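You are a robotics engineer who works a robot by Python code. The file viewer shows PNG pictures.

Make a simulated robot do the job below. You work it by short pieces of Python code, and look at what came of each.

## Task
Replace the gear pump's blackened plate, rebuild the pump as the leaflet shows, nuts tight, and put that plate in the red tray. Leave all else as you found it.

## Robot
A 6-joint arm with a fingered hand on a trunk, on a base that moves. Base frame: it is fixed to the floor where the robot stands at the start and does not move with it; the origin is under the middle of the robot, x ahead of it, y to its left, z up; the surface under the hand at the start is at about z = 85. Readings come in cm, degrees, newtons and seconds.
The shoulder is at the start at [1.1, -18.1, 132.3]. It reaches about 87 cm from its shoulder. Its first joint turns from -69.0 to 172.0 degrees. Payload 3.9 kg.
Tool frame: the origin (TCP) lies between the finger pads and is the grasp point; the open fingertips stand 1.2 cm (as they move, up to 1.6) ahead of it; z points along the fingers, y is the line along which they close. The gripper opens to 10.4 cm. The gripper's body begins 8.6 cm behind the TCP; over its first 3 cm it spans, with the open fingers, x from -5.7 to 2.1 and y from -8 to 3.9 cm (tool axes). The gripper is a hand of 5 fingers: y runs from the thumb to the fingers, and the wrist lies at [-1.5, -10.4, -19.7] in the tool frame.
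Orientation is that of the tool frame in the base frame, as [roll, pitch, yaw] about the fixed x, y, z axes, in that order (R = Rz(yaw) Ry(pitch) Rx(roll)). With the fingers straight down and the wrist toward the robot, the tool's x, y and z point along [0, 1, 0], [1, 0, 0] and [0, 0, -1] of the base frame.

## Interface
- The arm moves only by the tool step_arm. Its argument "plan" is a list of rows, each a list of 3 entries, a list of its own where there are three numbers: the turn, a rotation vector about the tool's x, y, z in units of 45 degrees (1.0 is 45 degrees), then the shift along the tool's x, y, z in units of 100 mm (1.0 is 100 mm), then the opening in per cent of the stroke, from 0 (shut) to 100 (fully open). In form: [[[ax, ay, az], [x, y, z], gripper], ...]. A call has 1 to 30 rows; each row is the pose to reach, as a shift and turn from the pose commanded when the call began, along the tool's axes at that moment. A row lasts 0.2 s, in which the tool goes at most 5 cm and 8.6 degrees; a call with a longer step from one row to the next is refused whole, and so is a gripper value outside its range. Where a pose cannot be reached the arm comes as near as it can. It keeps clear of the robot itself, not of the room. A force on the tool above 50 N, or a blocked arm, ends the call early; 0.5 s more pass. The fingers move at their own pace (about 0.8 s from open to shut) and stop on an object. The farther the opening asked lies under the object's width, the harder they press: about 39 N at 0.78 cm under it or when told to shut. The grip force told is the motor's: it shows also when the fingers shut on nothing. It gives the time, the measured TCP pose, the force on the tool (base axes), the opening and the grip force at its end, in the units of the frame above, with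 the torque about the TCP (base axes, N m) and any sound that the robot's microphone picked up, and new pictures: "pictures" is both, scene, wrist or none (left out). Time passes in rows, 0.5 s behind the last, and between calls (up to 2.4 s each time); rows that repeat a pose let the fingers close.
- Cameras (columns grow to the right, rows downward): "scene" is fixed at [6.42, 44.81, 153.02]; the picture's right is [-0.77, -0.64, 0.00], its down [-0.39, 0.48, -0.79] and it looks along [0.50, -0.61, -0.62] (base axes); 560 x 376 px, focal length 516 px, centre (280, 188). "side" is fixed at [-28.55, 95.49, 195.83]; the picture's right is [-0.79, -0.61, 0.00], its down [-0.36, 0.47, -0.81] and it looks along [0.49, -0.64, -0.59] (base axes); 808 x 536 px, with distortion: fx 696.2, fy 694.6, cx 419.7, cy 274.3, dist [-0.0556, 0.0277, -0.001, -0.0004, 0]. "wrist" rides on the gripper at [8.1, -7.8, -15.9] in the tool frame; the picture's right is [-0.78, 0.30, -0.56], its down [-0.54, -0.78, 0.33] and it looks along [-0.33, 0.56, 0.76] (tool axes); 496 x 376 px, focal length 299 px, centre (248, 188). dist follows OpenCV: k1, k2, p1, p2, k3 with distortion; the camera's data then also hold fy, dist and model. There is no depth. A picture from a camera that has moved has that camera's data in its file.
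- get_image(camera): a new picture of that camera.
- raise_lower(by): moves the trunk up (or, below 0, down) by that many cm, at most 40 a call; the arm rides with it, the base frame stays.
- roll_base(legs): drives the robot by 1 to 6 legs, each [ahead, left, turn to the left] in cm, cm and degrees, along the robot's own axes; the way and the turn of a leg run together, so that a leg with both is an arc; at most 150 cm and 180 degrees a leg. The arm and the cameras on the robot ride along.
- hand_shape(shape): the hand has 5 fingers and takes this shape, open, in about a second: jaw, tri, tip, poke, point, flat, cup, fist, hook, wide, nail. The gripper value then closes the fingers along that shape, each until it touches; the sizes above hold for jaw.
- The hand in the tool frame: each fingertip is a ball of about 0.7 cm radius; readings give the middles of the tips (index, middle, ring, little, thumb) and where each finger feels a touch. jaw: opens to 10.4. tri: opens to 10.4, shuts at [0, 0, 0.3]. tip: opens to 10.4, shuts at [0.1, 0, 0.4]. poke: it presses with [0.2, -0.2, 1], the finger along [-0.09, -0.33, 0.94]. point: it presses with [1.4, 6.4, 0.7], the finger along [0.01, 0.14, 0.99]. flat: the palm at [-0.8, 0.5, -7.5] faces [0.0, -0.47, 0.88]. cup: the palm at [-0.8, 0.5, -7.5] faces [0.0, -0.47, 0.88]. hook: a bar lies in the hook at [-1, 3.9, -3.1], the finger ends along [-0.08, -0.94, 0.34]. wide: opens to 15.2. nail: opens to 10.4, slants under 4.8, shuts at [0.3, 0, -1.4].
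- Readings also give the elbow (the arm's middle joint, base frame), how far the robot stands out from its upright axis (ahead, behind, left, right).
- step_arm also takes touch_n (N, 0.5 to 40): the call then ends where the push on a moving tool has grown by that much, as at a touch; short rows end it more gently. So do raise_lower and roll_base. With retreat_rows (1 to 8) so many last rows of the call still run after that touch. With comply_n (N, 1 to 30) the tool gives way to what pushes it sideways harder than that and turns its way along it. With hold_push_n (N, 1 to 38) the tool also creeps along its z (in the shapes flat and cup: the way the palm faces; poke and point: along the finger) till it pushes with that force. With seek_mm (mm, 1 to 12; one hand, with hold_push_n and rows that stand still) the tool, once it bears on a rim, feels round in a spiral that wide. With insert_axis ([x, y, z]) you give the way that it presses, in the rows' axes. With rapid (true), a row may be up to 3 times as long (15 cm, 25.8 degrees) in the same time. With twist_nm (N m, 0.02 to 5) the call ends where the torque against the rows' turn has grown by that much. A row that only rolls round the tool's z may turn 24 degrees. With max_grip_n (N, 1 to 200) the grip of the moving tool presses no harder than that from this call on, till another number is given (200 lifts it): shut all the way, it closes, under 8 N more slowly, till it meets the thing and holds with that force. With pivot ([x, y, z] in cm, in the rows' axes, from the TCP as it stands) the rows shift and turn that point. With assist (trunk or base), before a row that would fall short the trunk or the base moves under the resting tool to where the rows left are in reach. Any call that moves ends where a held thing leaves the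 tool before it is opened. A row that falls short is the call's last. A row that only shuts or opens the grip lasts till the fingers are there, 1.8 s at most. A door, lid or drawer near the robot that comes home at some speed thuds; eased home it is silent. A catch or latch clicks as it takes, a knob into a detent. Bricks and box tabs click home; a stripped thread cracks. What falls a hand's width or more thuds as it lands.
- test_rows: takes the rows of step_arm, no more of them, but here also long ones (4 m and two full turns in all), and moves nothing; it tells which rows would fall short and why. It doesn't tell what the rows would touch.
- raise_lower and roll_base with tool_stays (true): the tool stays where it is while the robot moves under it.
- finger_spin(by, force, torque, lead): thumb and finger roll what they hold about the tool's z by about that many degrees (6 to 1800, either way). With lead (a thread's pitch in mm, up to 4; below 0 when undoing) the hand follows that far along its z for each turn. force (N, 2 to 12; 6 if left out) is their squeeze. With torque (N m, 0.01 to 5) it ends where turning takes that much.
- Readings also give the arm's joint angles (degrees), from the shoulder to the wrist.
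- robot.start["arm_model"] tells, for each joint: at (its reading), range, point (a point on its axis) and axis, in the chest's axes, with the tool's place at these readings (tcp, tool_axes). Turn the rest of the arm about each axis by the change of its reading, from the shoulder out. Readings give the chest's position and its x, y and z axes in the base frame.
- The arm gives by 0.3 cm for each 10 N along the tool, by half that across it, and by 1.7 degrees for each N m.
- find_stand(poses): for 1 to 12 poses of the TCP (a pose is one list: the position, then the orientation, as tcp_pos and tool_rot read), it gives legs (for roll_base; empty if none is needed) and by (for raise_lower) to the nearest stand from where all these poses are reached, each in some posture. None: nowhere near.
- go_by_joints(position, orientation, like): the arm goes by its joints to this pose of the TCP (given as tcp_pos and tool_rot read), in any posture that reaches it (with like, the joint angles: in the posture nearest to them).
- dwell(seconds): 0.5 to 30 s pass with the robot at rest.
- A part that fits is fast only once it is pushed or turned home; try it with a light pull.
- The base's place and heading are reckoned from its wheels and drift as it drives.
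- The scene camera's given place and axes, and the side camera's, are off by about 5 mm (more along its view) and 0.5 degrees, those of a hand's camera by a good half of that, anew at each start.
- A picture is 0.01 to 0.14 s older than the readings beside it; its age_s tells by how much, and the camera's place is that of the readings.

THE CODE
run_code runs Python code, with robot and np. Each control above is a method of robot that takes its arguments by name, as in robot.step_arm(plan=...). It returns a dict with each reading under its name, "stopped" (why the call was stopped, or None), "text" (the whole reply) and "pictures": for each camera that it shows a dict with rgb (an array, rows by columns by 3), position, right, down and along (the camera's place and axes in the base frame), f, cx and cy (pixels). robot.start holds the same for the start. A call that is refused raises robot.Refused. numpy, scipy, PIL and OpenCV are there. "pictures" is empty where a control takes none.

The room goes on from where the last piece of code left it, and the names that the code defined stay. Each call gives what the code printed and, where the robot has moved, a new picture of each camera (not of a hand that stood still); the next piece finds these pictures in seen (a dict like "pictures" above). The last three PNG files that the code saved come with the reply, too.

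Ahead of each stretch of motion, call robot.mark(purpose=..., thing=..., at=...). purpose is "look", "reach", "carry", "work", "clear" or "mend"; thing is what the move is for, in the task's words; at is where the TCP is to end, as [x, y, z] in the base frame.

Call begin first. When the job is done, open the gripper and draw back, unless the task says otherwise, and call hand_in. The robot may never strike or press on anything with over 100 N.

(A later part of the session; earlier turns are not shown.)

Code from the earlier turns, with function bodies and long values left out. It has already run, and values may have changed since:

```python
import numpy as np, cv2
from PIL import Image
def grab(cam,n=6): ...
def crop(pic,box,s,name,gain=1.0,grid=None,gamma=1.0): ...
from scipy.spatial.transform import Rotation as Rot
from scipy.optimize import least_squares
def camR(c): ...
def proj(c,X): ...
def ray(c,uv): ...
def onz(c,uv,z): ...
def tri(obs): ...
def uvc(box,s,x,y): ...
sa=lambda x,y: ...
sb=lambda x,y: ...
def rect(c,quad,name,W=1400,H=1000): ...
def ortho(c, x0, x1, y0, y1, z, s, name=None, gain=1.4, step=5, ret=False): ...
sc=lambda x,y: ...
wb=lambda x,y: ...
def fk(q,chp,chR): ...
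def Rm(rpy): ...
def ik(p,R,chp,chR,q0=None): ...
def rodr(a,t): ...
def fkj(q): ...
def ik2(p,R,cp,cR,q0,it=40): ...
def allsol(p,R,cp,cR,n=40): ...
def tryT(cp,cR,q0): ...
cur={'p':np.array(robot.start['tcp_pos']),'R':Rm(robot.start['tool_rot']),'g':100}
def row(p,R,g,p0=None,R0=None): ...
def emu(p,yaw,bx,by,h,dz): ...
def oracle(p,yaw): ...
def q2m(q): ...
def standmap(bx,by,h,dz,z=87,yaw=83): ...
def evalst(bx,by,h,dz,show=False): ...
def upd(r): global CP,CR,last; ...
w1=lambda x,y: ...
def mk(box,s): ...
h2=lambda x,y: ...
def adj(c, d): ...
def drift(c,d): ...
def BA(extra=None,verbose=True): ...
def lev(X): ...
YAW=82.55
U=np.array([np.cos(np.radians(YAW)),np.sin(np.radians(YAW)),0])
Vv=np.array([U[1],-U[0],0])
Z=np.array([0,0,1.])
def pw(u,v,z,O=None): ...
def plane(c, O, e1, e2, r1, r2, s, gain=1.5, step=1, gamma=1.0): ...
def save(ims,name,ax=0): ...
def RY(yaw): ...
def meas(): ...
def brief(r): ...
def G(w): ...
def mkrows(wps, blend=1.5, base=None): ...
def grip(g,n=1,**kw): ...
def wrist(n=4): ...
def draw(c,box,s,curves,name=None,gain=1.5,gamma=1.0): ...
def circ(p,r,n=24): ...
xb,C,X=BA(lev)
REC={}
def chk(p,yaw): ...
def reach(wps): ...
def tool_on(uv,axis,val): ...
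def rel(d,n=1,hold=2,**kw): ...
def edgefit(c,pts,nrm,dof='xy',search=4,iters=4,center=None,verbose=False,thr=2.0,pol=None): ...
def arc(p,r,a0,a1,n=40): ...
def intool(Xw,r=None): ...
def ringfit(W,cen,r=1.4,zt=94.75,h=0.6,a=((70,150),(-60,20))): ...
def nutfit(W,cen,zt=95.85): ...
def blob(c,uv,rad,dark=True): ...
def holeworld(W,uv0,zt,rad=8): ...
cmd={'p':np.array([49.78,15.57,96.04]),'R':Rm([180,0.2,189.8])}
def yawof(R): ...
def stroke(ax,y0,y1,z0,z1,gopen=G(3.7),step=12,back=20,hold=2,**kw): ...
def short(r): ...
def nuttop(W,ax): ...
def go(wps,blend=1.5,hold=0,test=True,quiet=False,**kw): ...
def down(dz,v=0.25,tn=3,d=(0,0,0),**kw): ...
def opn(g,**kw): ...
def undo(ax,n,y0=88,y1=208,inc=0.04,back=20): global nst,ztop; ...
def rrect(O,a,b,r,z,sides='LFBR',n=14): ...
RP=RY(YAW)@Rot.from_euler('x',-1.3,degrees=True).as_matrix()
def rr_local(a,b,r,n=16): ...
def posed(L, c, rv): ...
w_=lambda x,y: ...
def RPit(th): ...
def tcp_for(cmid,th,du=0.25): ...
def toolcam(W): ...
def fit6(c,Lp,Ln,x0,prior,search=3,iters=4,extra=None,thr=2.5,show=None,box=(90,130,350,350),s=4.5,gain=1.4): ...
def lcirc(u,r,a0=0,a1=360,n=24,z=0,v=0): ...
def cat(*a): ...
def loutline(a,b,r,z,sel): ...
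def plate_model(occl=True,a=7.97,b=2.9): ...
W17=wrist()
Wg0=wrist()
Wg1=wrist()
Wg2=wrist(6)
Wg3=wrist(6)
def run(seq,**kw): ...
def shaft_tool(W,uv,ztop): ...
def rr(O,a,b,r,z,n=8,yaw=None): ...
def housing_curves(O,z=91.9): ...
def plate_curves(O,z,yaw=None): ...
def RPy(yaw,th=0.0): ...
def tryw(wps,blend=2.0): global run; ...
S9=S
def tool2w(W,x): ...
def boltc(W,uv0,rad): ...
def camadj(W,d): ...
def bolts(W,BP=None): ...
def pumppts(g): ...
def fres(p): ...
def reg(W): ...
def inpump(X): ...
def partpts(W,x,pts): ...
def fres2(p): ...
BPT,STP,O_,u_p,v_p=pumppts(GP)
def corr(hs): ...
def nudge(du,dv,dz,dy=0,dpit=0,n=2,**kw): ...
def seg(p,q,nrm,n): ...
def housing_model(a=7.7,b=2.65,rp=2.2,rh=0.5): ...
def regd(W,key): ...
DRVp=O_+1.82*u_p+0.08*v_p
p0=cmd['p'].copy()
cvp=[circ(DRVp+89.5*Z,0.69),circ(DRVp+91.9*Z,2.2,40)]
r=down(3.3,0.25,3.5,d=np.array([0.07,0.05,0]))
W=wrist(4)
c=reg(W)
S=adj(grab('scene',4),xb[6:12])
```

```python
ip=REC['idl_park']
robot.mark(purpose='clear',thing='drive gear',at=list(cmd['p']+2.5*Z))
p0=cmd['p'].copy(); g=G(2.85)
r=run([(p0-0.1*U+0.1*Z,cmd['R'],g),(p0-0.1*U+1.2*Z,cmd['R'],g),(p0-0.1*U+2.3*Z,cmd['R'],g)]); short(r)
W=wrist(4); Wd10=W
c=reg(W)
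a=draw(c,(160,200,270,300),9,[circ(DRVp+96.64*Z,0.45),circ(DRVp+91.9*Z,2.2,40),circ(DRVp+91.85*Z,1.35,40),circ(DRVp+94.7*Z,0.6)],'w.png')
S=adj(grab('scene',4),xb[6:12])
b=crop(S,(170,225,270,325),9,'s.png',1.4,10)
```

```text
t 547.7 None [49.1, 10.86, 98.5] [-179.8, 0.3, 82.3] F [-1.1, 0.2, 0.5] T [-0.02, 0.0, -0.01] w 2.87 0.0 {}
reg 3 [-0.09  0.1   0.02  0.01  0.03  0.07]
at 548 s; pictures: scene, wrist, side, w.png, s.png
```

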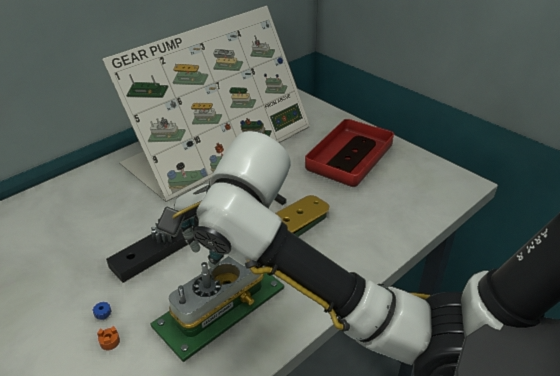

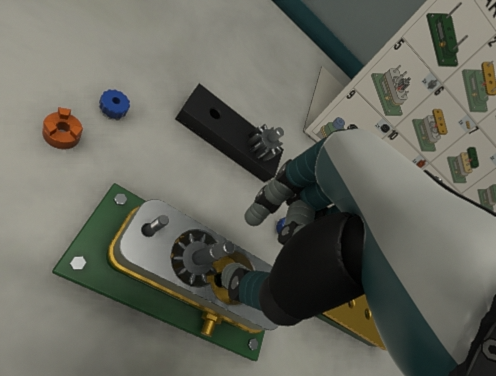

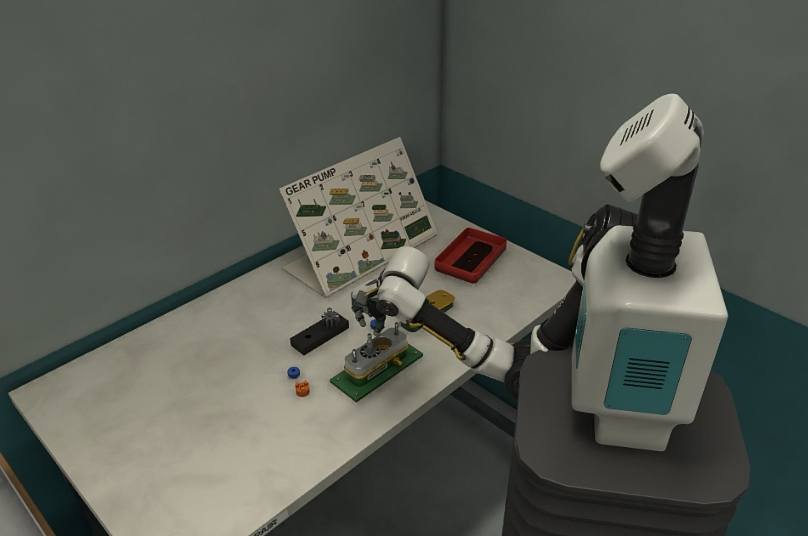

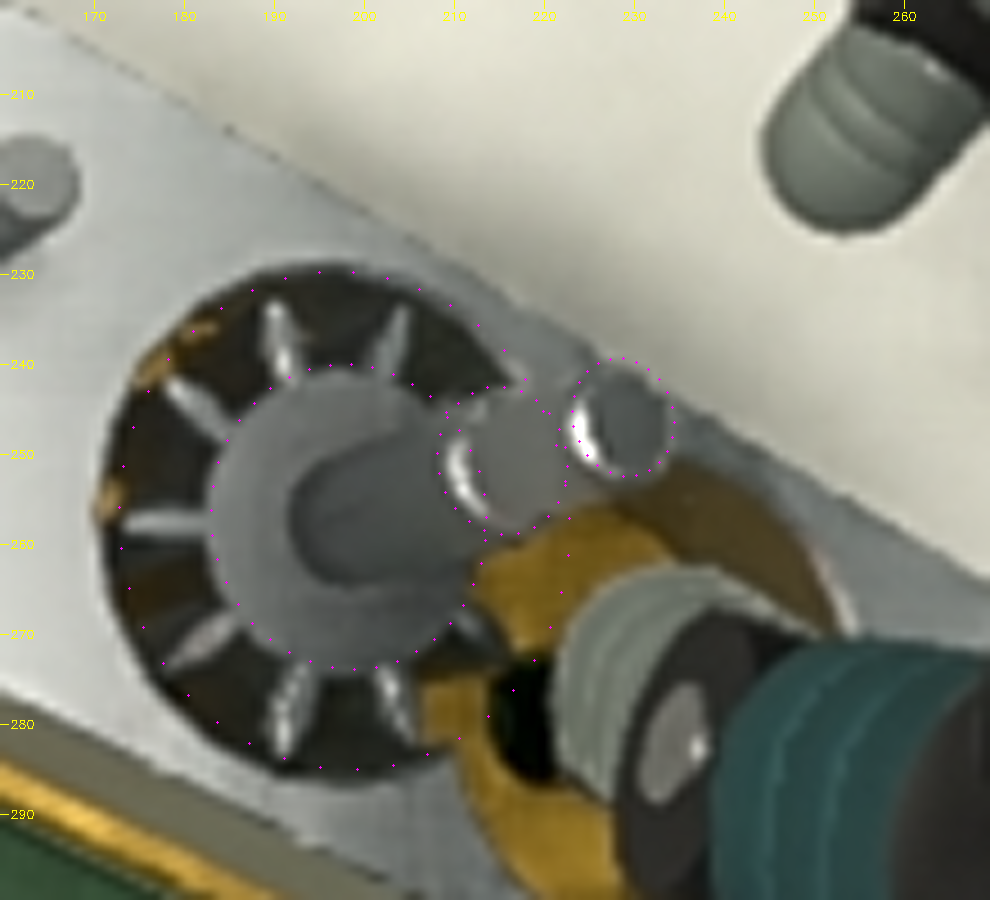

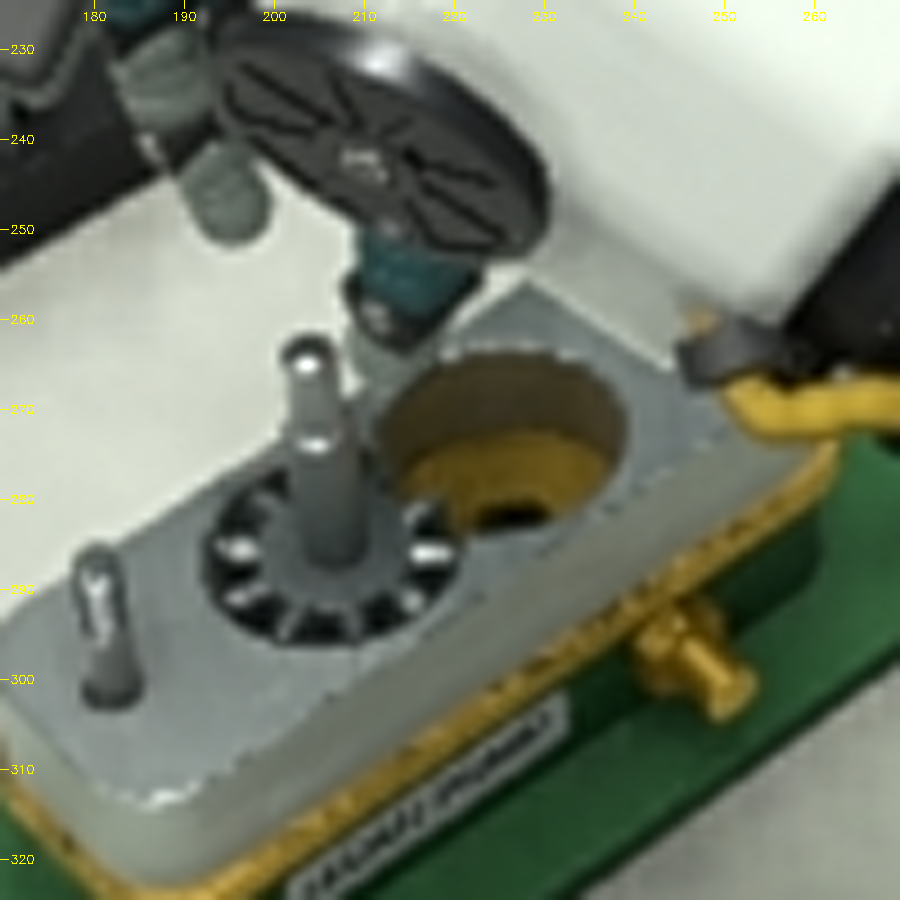

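```python
def phase(c,uvs,z,ctr=None):
    P_=np.array([onz(c,uv,z) for uv in uvs]); q=np.c_[P_@u_p,P_@v_p]
    if ctr is None:
        s_=least_squares(lambda p: np.r_[np.hypot(q[:,0]-p[0],q[:,1]-p[1])-p[2],(p[2]-2.08)*1.0],np.r_[q.mean(0),2.08]); c0=s_.x[:2]
    else: c0=np.array([ctr@u_p,ctr@v_p])
    an=np.degrees(np.arctan2(q[:,1]-c0[1],q[:,0]-c0[0])); rad=np.hypot(*(q-c0).T)
    ph=np.degrees(np.angle(np.exp(1j*np.radians(an*10)).mean()))/10
    print('angles',np.round(an,0),'r',np.round(rad,2),'phase %.1f'%ph,'ctr',np.round(c0-np.array([O_@u_p,O_@v_p]),2)); return ph
phD=phase(c,[(190,233),(204.4,233.5),(178,241.5),(173,257.5),(177.8,273.5),(190.7,283.5),(205.5,281.5)],91.85)
T=np.array([66.72,5.82,0])
robot.mark(purpose='reach',thing='idler gear',at=list(T+91.44*Z))
r=go([(np.array([57,9,98.3]),RY(YAW),None,3.5),(T+95.5*Z,RY(YAW),None,3.0),(T+93.2*Z,RY(YAW),None,0.9)],blend=1.5)
W=wrist(4); Wi0=W
print(r['fingertips'])
a=crop(W,(170,195,290,305),8,'w.png',1.6,10)
```

```text
angles [  46.   83.   10.  -27.  -63.  -99. -135.] r [2.04 2.08 2.05 2.05 2.07 2.1  2.01] phase 9.5 ctr [ 1.89 -0.01]
t 550.1 None [66.52, 5.77, 93.06] [-179.8, 0.3, 82.3] F [-0.6, 0.1, 0.1] T [-0.01, 0.01, -0.02] w 2.77 0.0 {}
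   meas-cmd [-0.2  -0.05 -0.14] touch None
[[0.03, 2.13, 0.42], [-0.8, -0.41, -4.66], [-2.56, -0.74, -5.48], [-3.65, -0.77, -6.19], [0.04, -2.18, 0.35]]
at 550 s; pictures: scene, wrist, side, w.png
```

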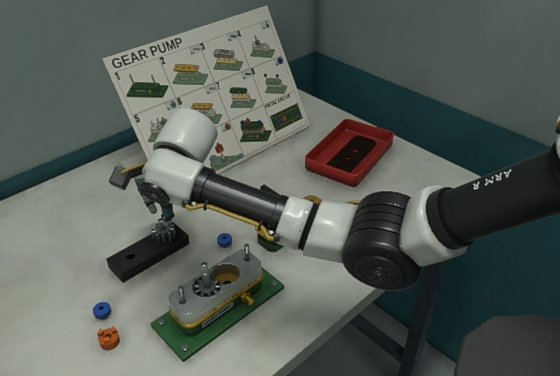

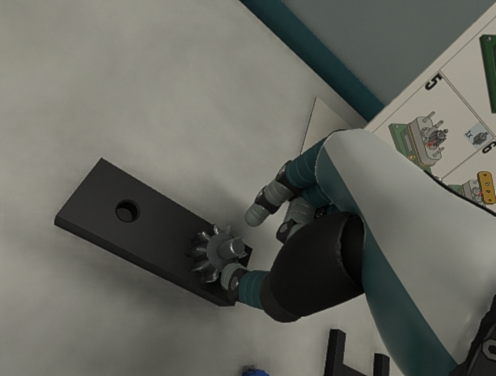

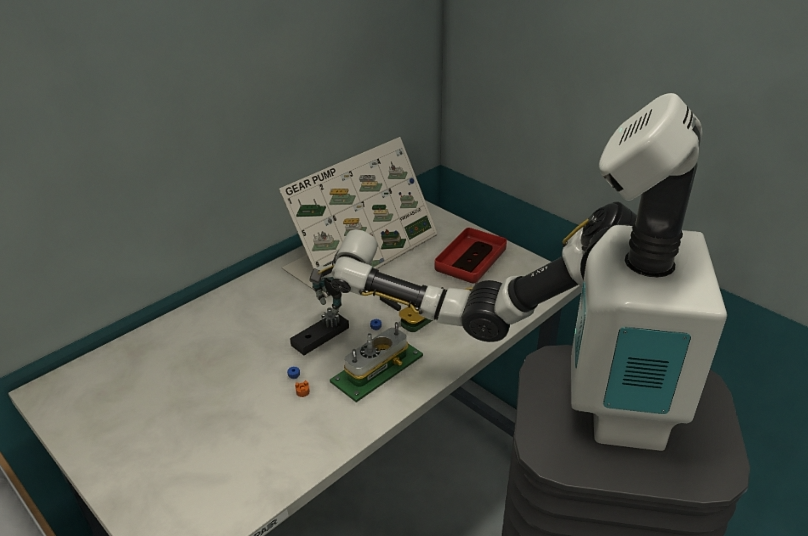

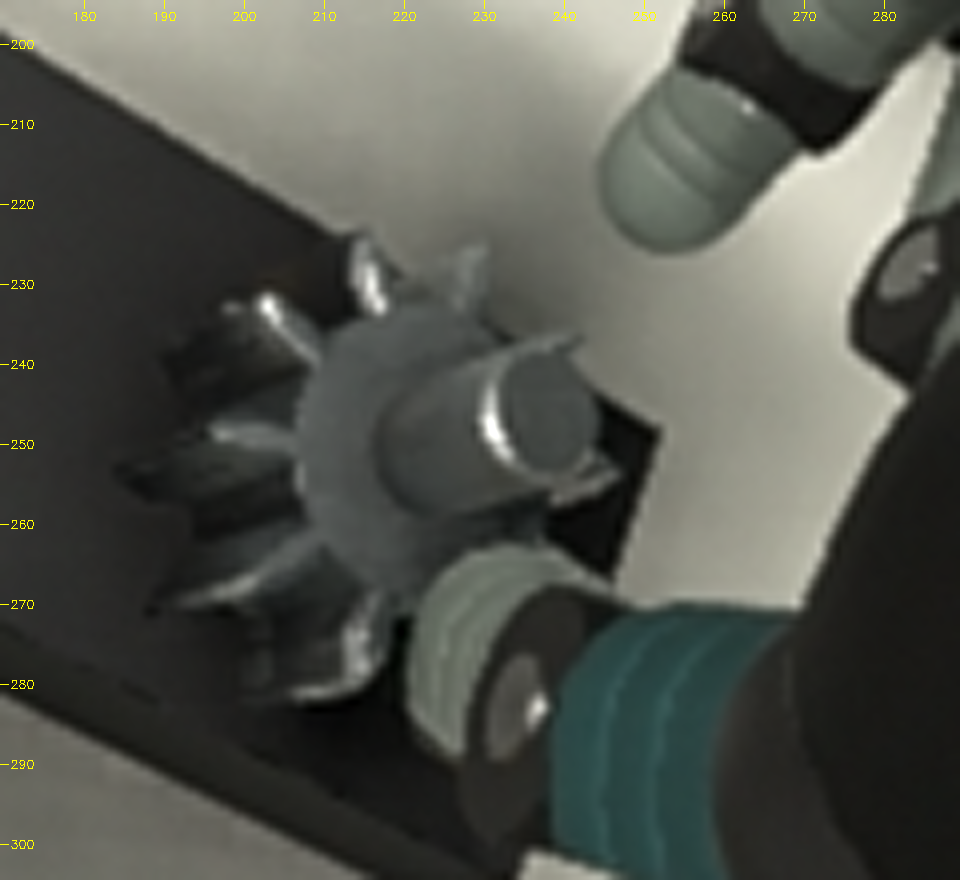

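```python
phI=phase(W,[(214.5,223.5),(229.5,225),(201.5,231),(196,248.5),(200.5,267.5),(213.5,279.5),(242,237),(247,253.5)],89.9)
print('want',18-phD)
print(shaft_tool(W,(237.3,245.8),91.88), shaft_tool(REC['idl_park']['W'],(250,241),91.88))
for nm,Wx in [('Wg1',Wg1),('Wg2',Wg2),('Wg3',Wg3)]:
    print(nm,Wx['tcp'])
ims=[crop(Wx,(190,200,290,300),4,'x.png',1.5,10) for Wx in [Wg0,Wg1,Wg2,Wg3]]
print(type(ims[0]))
A=[np.array(i) for i in ims]
Image.fromarray(np.vstack([np.hstack(A[:2]),np.hstack(A[2:])])).save('x.png')
```

```text
angles [ 48.  84.  14. -22. -59. -93. 122. 158.] r [2.08 2.1  2.14 2.08 2.1  2.1  2.09 2.12] phase 13.4 ctr [-1.32 17.99]
want 8.467739098610718
[0.06 0.01 1.18] [ 0.08 -0.12 -0.44]
Wg1 [48.64  7.62 94.46]
Wg2 [48.75  7.67 99.21]
Wg3 [66.39  5.61 94.26]
<class 'numpy.ndarray'>
at 550 s; pictures: x.png
```

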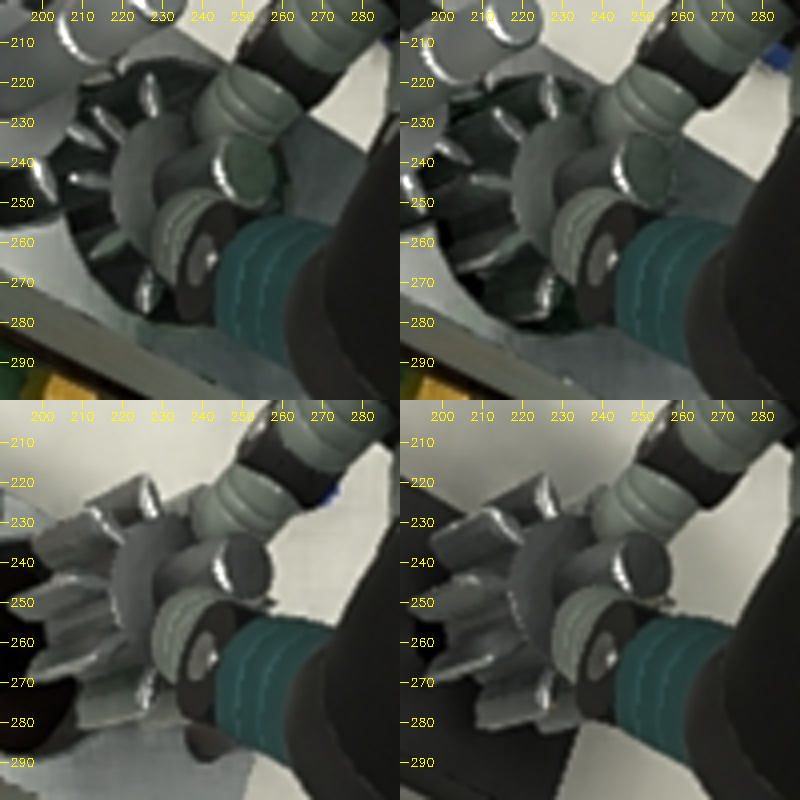

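```python
r=down(1.6,0.42,3,d=0.08*Vv+0.02*U)
W=wrist(3); Wi1=W
a=crop(W,(190,200,290,300),7,'a.png',1.5,10)
```

```text
t 551.6 None [66.59, 5.74, 91.36] [-179.7, 0.3, 82.3] F [0.0, 0.5, -0.4] T [-0.05, -0.01, -0.01] w 2.77 0.1 {}
   touch None
at 552 s; pictures: scene, wrist, side, a.png
```

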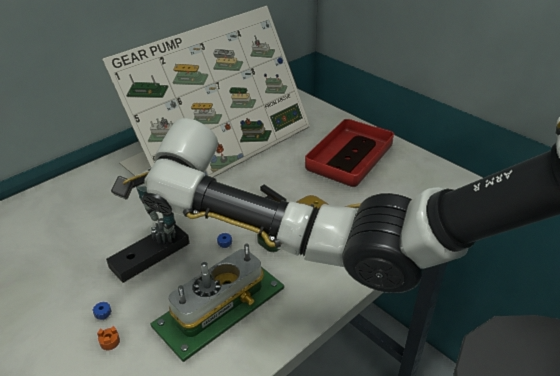

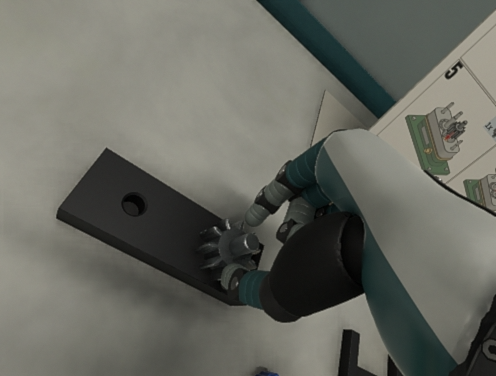

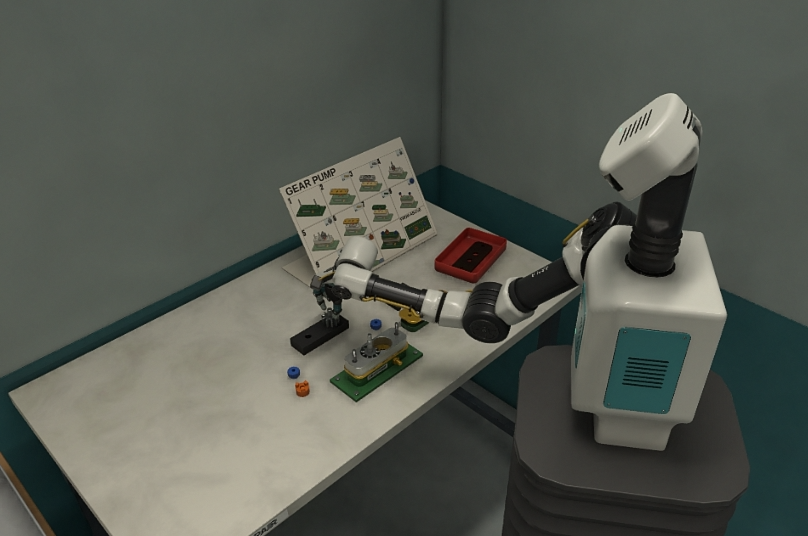

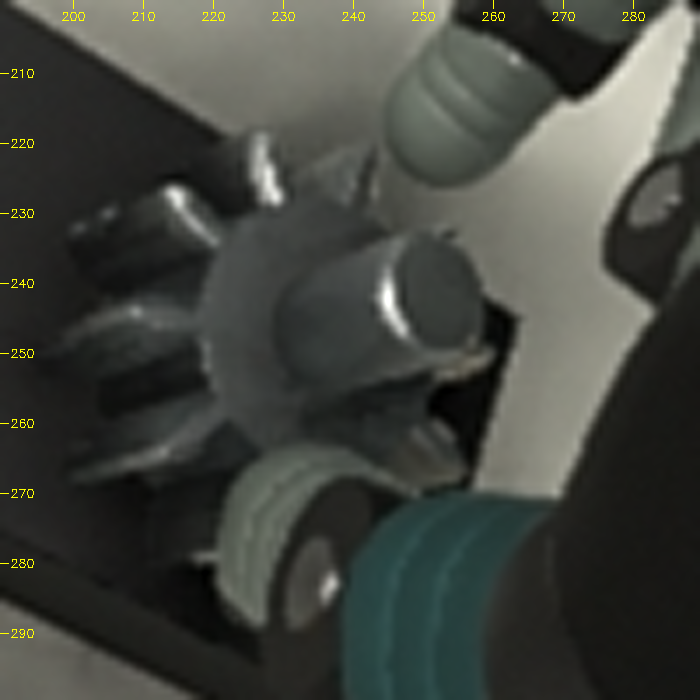

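```python
r=run([(cmd['p'],cmd['R'],0)]*3,max_grip_n=7); short(r); print(r['fingertips'],r.get('touch'))
Wi2=wrist(3)
IDLp=O_-1.78*u_p+0.08*v_p
robot.mark(purpose='carry',thing='idler gear',at=list(IDLp+93.4*Z))
p0=cmd['p'].copy()
r=run([(p0+dz*Z,cmd['R'],0) for dz in [0.3,0.7,1.2,1.8,2.5,3.3]],touch_n=10); short(r); print(r['fingertips'])
if r['stopped'] is None and r['ft_force'][2]<-0.8:
    T=IDLp-0.08*U+0.15*Vv+np.array([0.1,0.05,0])
    r=go([(np.array([p0[0]-1.5,p0[1],98.3]),None,None,1.5),(T+7*Vv+99.4*Z,RY(YAW+5),None,2.4),(T+99.4*Z,RY(YAW+5),None,2.0),(T+96.5*Z,RY(YAW+5),None,0.9)],blend=1.2)
    print(r['fingertips'])
W=wrist(4); Wi3=W
c=reg(W)
cvp=[circ(IDLp+89.5*Z,0.69),circ(IDLp+91.9*Z,2.2,40)]
a=draw(c,(160,190,290,305),8,cvp,'w.png')
S=adj(grab('scene',4),xb[6:12])
b=crop(S,(170,225,270,325),9,'s.png',1.4,10)
```

```text
t 553.5 None [66.6, 5.71, 91.39] [-179.8, 0.3, 82.3] F [0.09, 0.1, 0.25] T [0.02, -0.01, 0.03] w 0.57 7.0 {}
[[0.05, 1.13, 0.35], [-0.69, -0.25, -5.65], [-2.51, -0.63, -6.25], [-3.57, -0.74, -6.7], [-0.01, -1.04, 0.29]] [[0.02, 0.68, 0.39], None, None, None, [0.03, -0.55, 0.31]]
t 555.4 None [66.67, 5.71, 94.79] [-179.8, 0.3, 82.3] F [0.6, 0.0, -2.1] T [0.0, 0.02, -0.01] w 0.78 7.1 {}
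[[0.05, 1.13, 0.35], [-0.7, -0.21, -5.83], [-2.48, -0.46, -6.52], [-3.7, -0.47, -7.14], [-0.01, -1.04, 0.29]]
t 558.9 None [48.59, 7.42, 96.5] [-179.6, 0.4, 87.4] F [0.1, -0.4, -2.6] T [0.01, 0.01, 0.04] w 0.8 6.6 {}
   meas-cmd [-0.32 -0.18  0.  ] touch [[-0.01, 0.65, 0.46], None, None, None, [0.0, -0.46, 0.27]]
[[0.05, 1.13, 0.35], [-0.7, -0.21, -5.83], [-2.48, -0.46, -6.52], [-3.7, -0.47, -7.14], [-0.01, -1.04, 0.29]]
reg 3 [-0.02  0.06  0.01  0.    0.01  0.04]
at 559 s; pictures: scene, wrist, side, w.png, s.png
```

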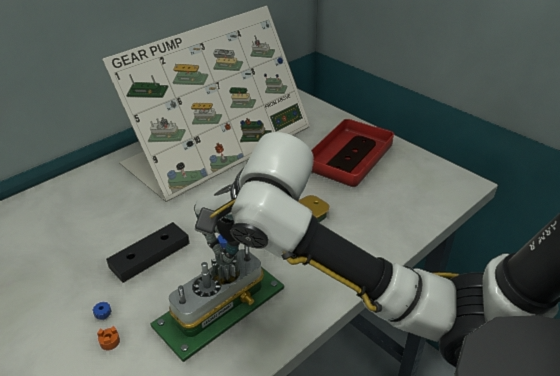

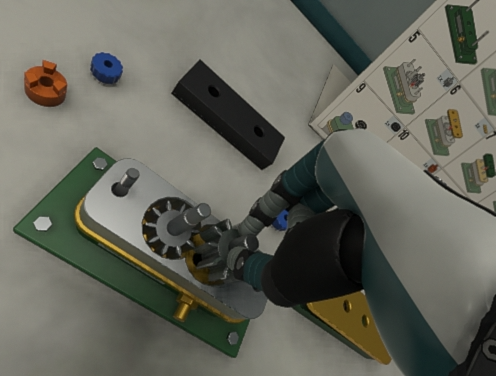

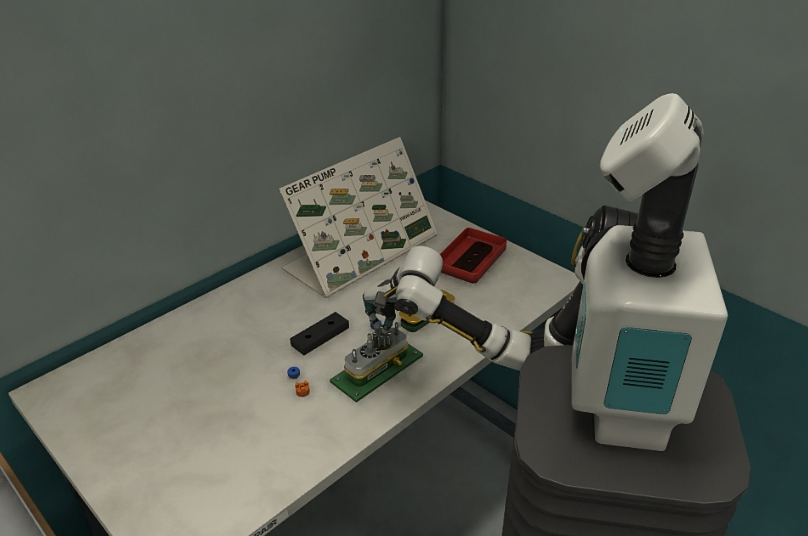

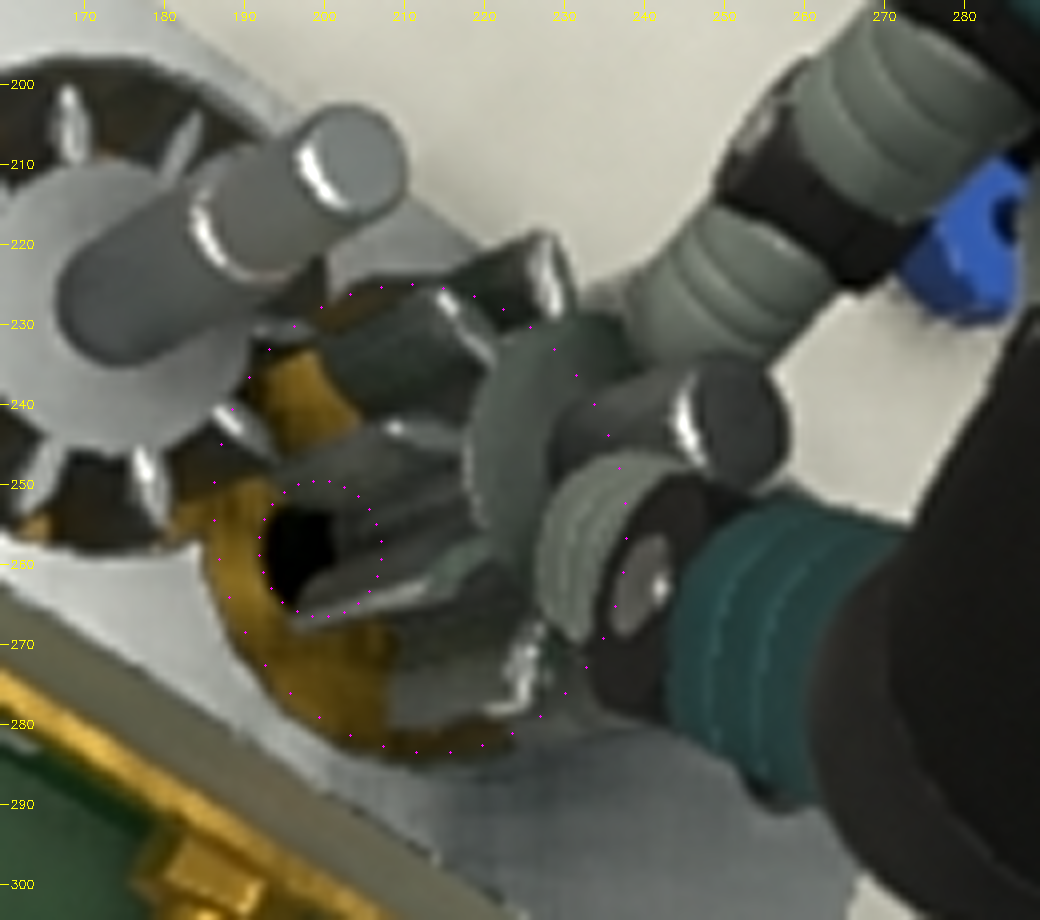

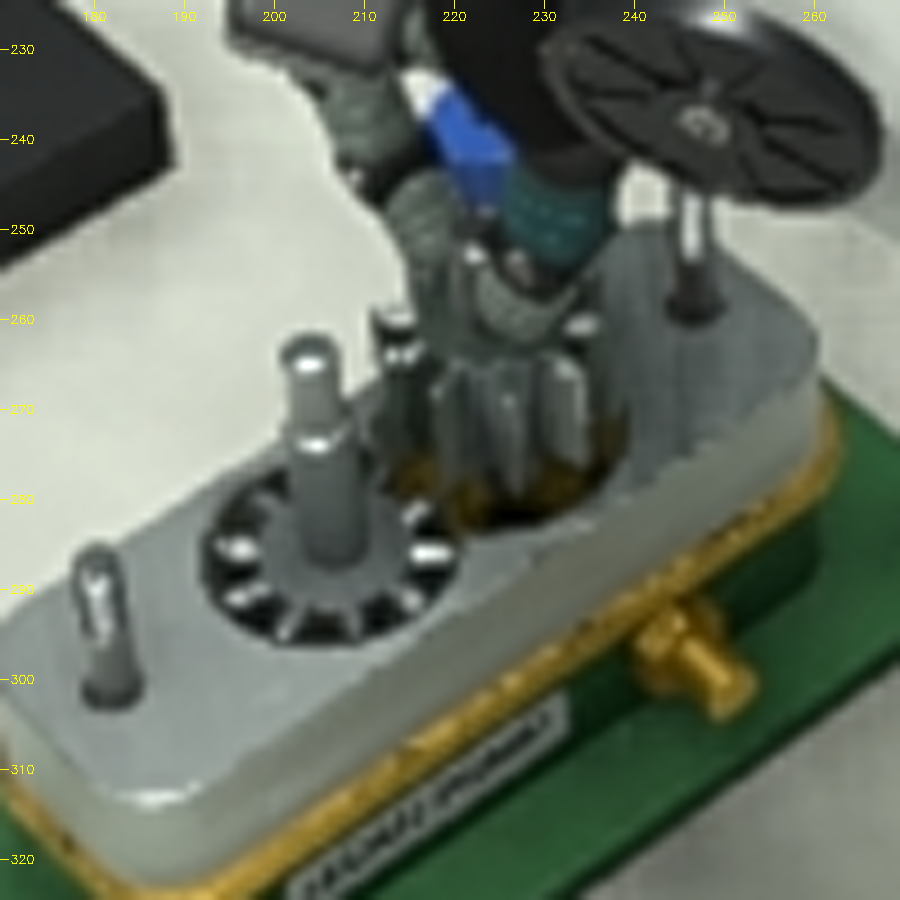

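```python
zt=c['tcp'][2]
print(inpump(onz(c,(251.5,242),zt+0.48)))
phase(c,[(227,218.5),(214.5,225.5),(207.5,243),(211.5,263.5),(224,278.5)],zt-1.5)
phase(c,[(200,232.5),(193.5,249),(196.5,267.5),(209,280.5)],zt-3.85)
phase(c,[(168,200),(184,203.5),(179.5,254.5),(163,254),(194,247.5),(198.5,232)],91.85)
print('drive top',inpump(onz(c,(204,209.5),96.64)),'hole',inpump(onz(c,(199.5,257.5),89.5)), inpump(IDLp), inpump(np.array(c['tcp'])))
```

```text
[-1.84  0.02 96.99]
angles [ 45.  13. -23. -60. -94.] r [2.13 2.14 2.1  2.09 2.16] phase 12.2 ctr [-1.89 -0.05]
angles [ 13. -24. -60. -96.] r [2.12 2.07 2.1  2.11] phase 12.2 ctr [-1.91  0.03]
angles [  47.   82. -135. -101. -170.  156.] r [2.07 2.07 2.02 2.07 2.15 2.01] phase 9.8 ctr [1.89 0.01]
drive top [ 1.79  0.06 96.64] hole [-1.75  0.11 89.5 ] [-1.78  0.08  0.  ] [-1.97 -0.   96.51]
at 559 s; pictures: none, as the robot has not moved
```

```python
p0=cmd['p'].copy(); R1=RY(YAW+9); dlat=0.12*U+0.06*Vv
seq=[(p0+dlat-0.2*Z,R1,0)]+[(p0+dlat-(0.2+0.25*i)*Z,R1,0) for i in range(1,14)]
r=run(seq,touch_n=3.5); short(r); print(r['fingertips'])
W=wrist(4); Wi4=W
c=reg(W)
a=draw(c,(160,190,290,305),8,cvp,'w.png')
S=adj(grab('scene',4),xb[6:12])
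b=crop(S,(170,225,270,325),9,'s.png',1.4,10)
```

```text
t 561.8 stopped in row 12: the force on the tool changed by as much as was asked; the commanded pose now lies on the row's line, as far along as the tool got [48.83, 7.61, 94.45] [-179.7, 0.3, 91.2] F [0.9, -0.5, 0.1] T [-0.03, 0.0, -0.01] w 0.71 7.3 {}
[[0.15, 0.47, 0.23], [-0.8, -0.23, -5.94], [-2.48, -0.46, -6.52], [-3.7, -0.47, -7.14], [0.13, -0.51, 0.15]]
reg 3 [ 0.05  0.01  0.11  0.01 -0.03  0.11]
at 562 s; pictures: scene, wrist, side, w.png, s.png
```

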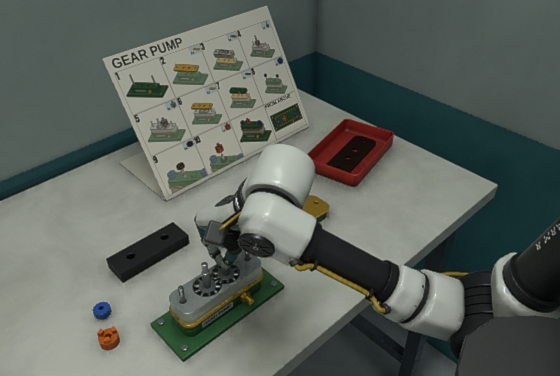

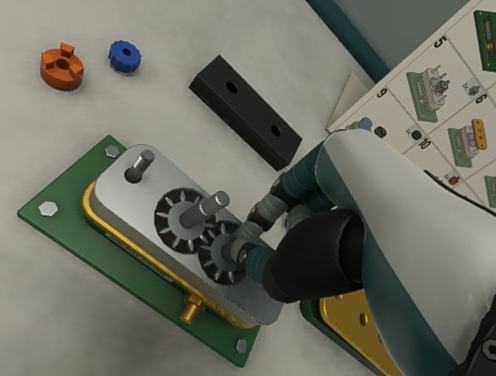

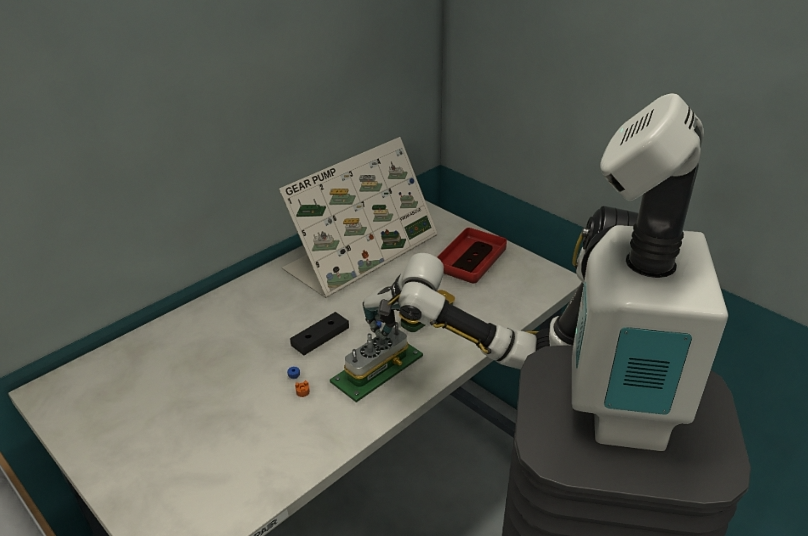

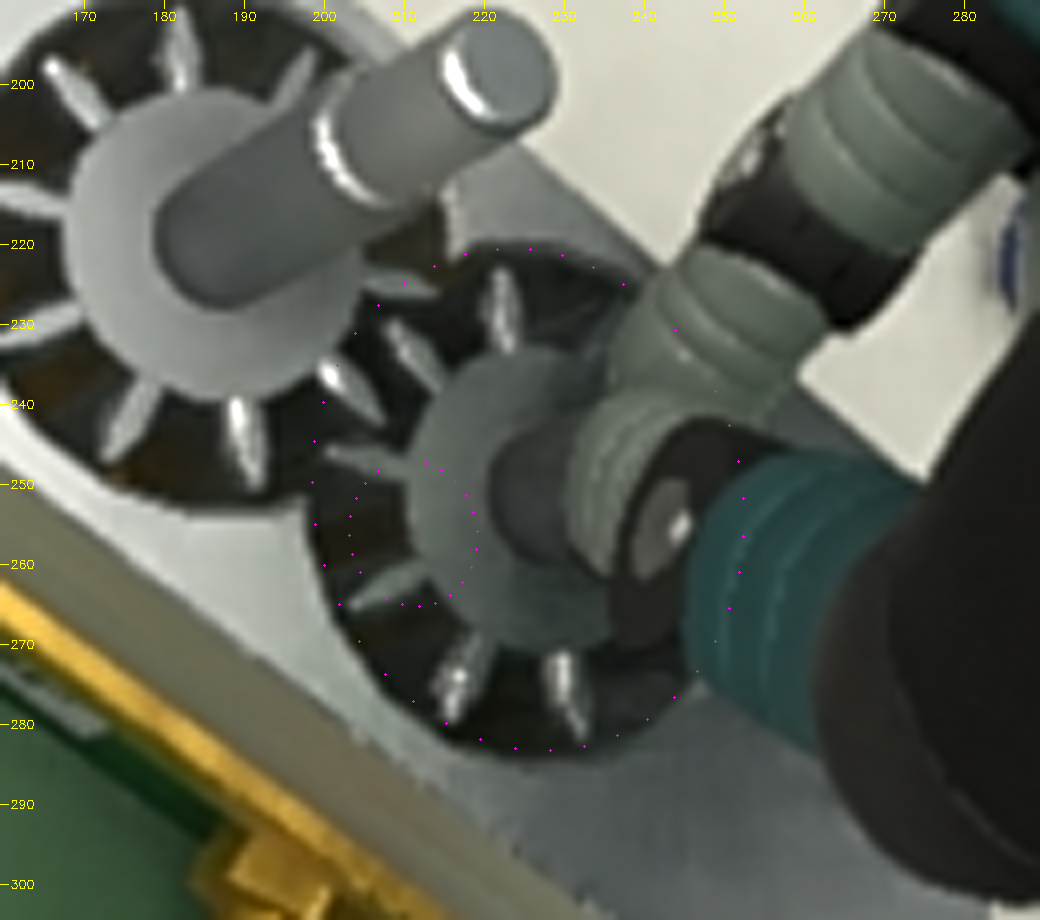

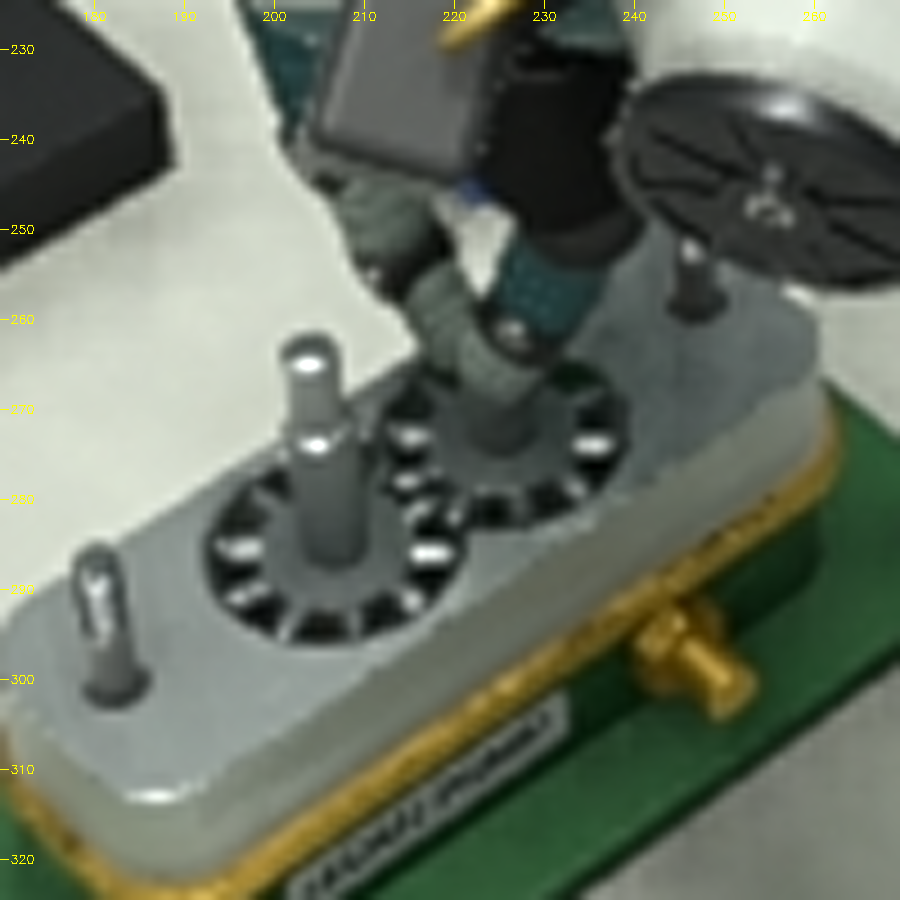

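```python
robot.mark(purpose='clear',thing='idler gear',at=list(cmd['p']+3*Z))
up=REC['up_park']; print(up['p'],up['meas'],Rot.from_matrix(up['R']).as_euler('xyz',degrees=True),W17['tcp'],W17['rot'])
xx=fit6(toolcam(W17),*plate_model(False),np.array(up['x']),np.array([1,1,0.3,3,3,2]),show='a.png')
Rt=Rot.from_euler('xyz',W17['rot'],degrees=True).as_matrix(); Rpl=Rt@Rot.from_euler('xyz',xx[3:],degrees=True).as_matrix()
print('plate centre',tool2w(W17,xx),'rot',Rot.from_matrix(Rpl).as_euler('xyz',degrees=True))
UPc=tool2w(W17,xx); UPR=Rpl
# compare with the scene picture
Lp=np.array([Rpl@np.array(q)+UPc for q in np.vstack([lcirc(u,r_)[0] for u,r_ in [(6.3,.49),(1.8,.69),(-1.8,.69),(-6.3,.49)]])])-np.array([0.13,0,0])
b=draw(S9,(245,185,340,260),9,[Lp],'s.png',1.4)
g=G(2.85); p0=cmd['p'].copy()
print(tryw([(p0+3.0*Z,RY(YAW+5),g,1.2),(np.array([54,1,97.2]),RY(YAW),g,3.0),(np.array([52.5,-12,94.5]),RP,g,3.0)],1.5))
```

```text
[ 51.82 -12.85  88.36] [51.65, -12.99, 88.36] [178.7    0.6   82.55] [ 51.69 -12.95  88.31] [178.6, 0.6, 82.5]
fit6 [-0.29 -0.16 -0.03  3.77  6.32 -0.97] sd [0.01 0.02 0.03 0.44 0.34 0.24] n 90 / 92 res 0.24
plate centre [ 51.5  -13.22  88.34] rot [-177.63   -5.7    83.62]
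ok 12 rows
at 562 s; pictures: scene, wrist, side, a.png, s.png
```

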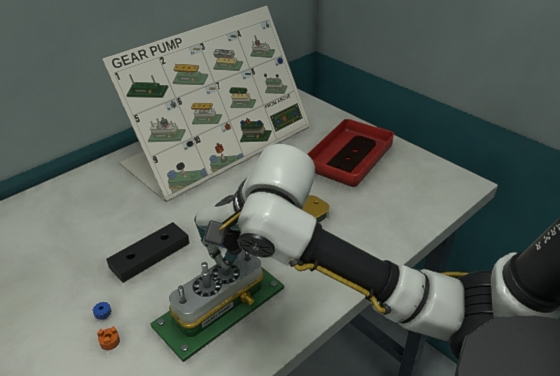

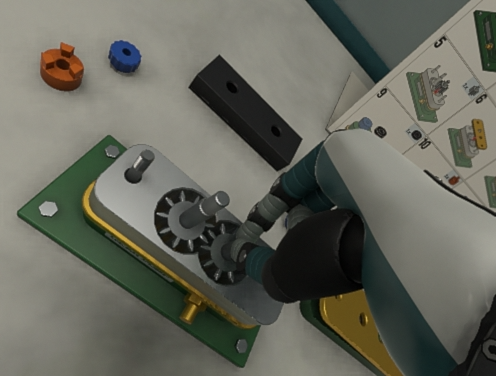

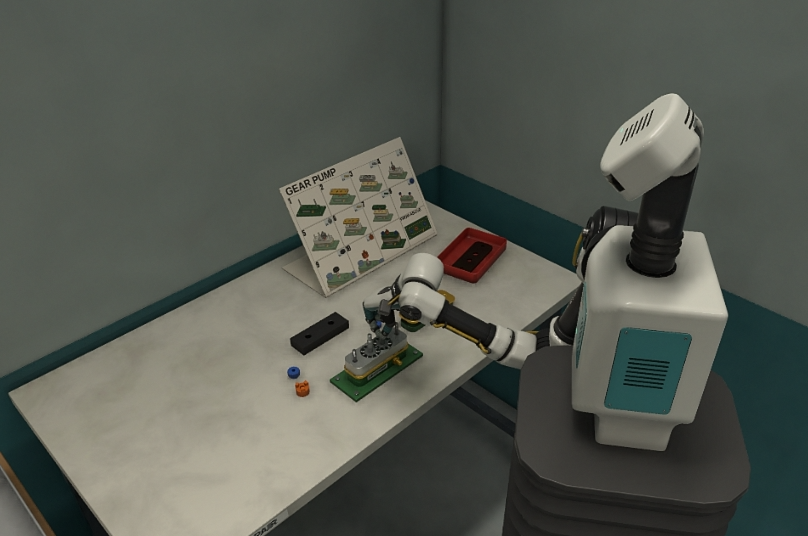

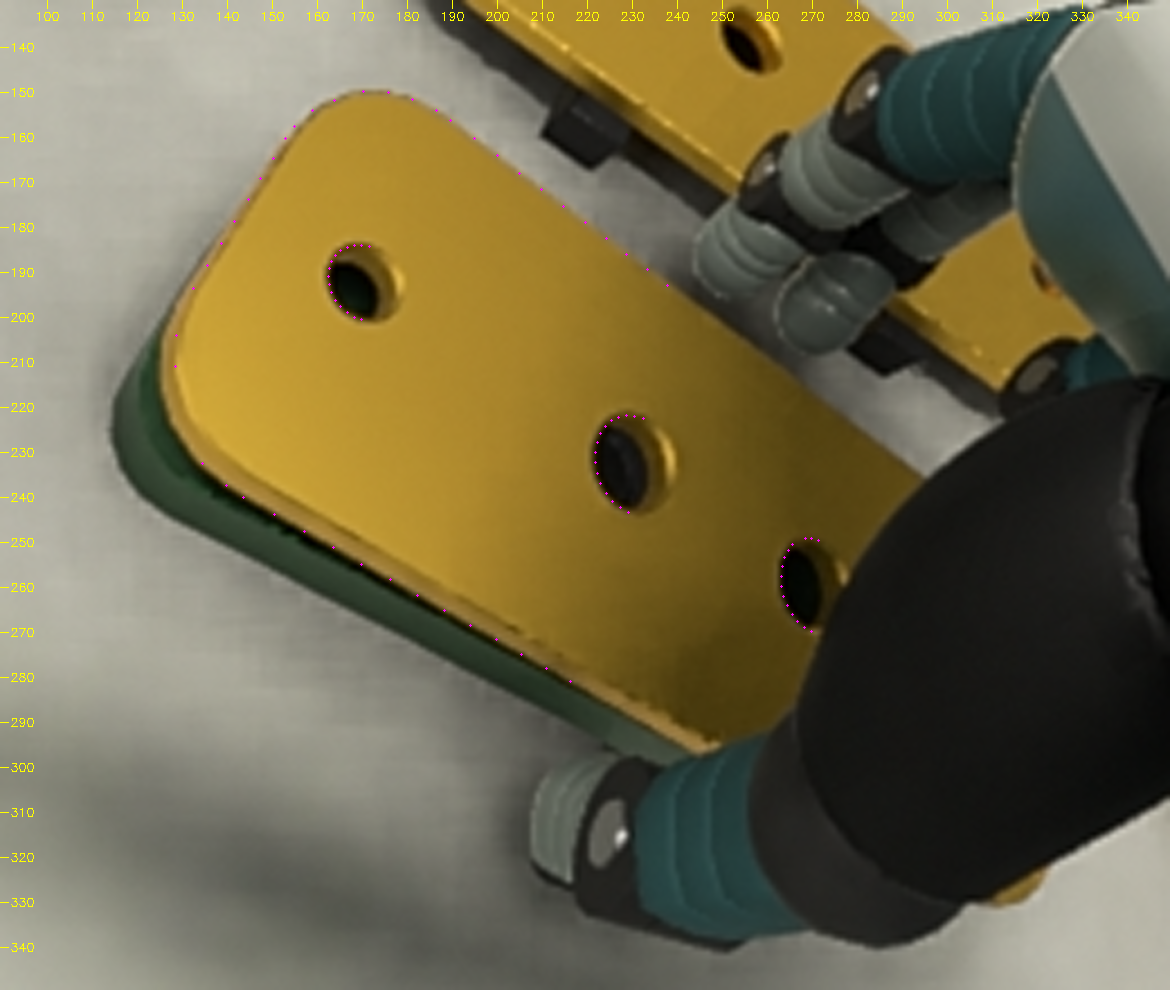

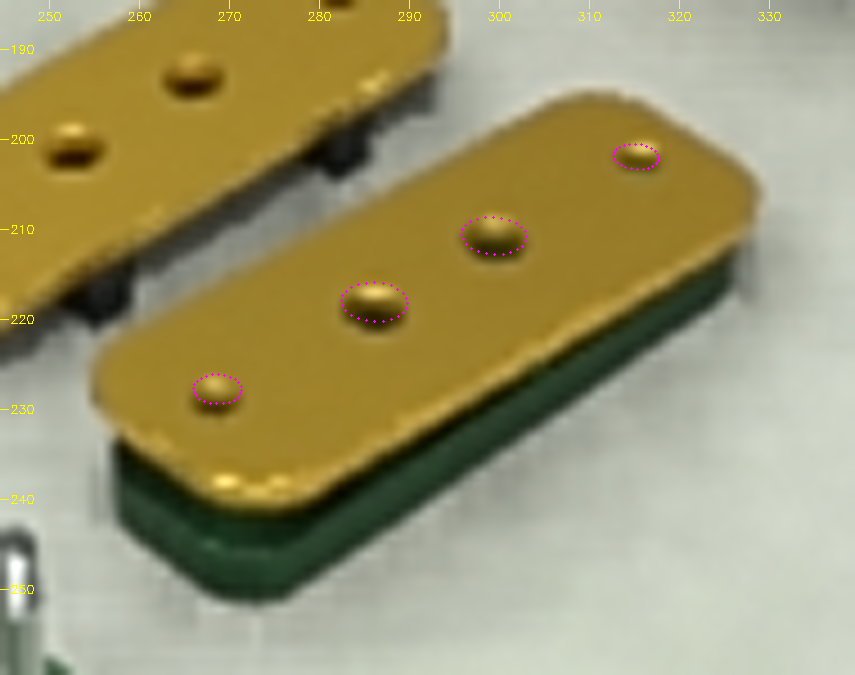

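```python
r=run([(p0+0.1*Z,cmd['R'],g)]); short(r)
Wi5=wrist(3); c=reg(Wi5)
a=draw(c,(170,190,290,305),8,[circ(IDLp+93.85*Z,0.6),circ(IDLp+91.85*Z,1.35,40)],'a.png')
RU=RY(83.2)@Rot.from_euler('y',4.3,degrees=True).as_matrix()@Rot.from_euler('x',0.2,degrees=True).as_matrix()
r=go([(p0+3.0*Z,RY(YAW+5),g,1.2),(np.array([54,1,97.2]),RY(YAW),g,3.0),(np.array([52.2,-12,94.3]),RU,g,3.0)],blend=1.5)
robot.mark(purpose='reach',thing='upper plate',at=list(UPc))
r=robot.hand_shape(shape='tri'); upd(r); cur['g']=100
T=UPc+np.array([0.15,0.05,0])
r=go([(T-1.9*RU[:,2],RU,G(7.2),1.3)])
W=wrist(4); Wu0=W
x=fit6(toolcam(W),*plate_model(False),np.array([0,0,1.8,2,1.5,-0.4]),np.array([1,1,0.3,2,2,2]),show='w.png')
print(r['fingertips'])
```

```text
t 562.4 None [48.9, 7.59, 94.43] [-179.7, 0.3, 91.2] F [0.4, 0.9, 1.0] T [0.01, -0.02, -0.01] w 1.88 0.1 {}
reg 3 [-0.04  0.15  0.09  0.04 -0.01  0.16]
t 566.1 None [52.0, -12.02, 94.23] [-179.8, -4.0, 82.9] F [-0.3, -0.1, -0.9] T [0.01, 0.03, -0.01] w 2.7 0.0 {}
   meas-cmd [-0.2  -0.02 -0.07] touch None
t 568.6 None [51.47, -13.46, 90.1] [-179.8, -4.0, 82.9] F [0.4, -0.1, -0.5] T [0.0, 0.03, -0.02] w 7.0 0.1 {}
   meas-cmd [-0.17 -0.15 -0.13] touch None
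fit6 [ 0.16 -0.05  1.83  1.65  1.74 -0.49] sd [0.01 0.01 0.03 0.47 0.42 0.19] n 91 / 92 res 0.13
[[0.83, 4.17, 0.4], [-0.95, 4.3, 0.4], [-2.43, -0.63, -5.57], [-3.53, -0.88, -6.26], [-0.09, -4.16, 0.23]]
at 569 s; pictures: scene, wrist, side, a.png, w.png
```

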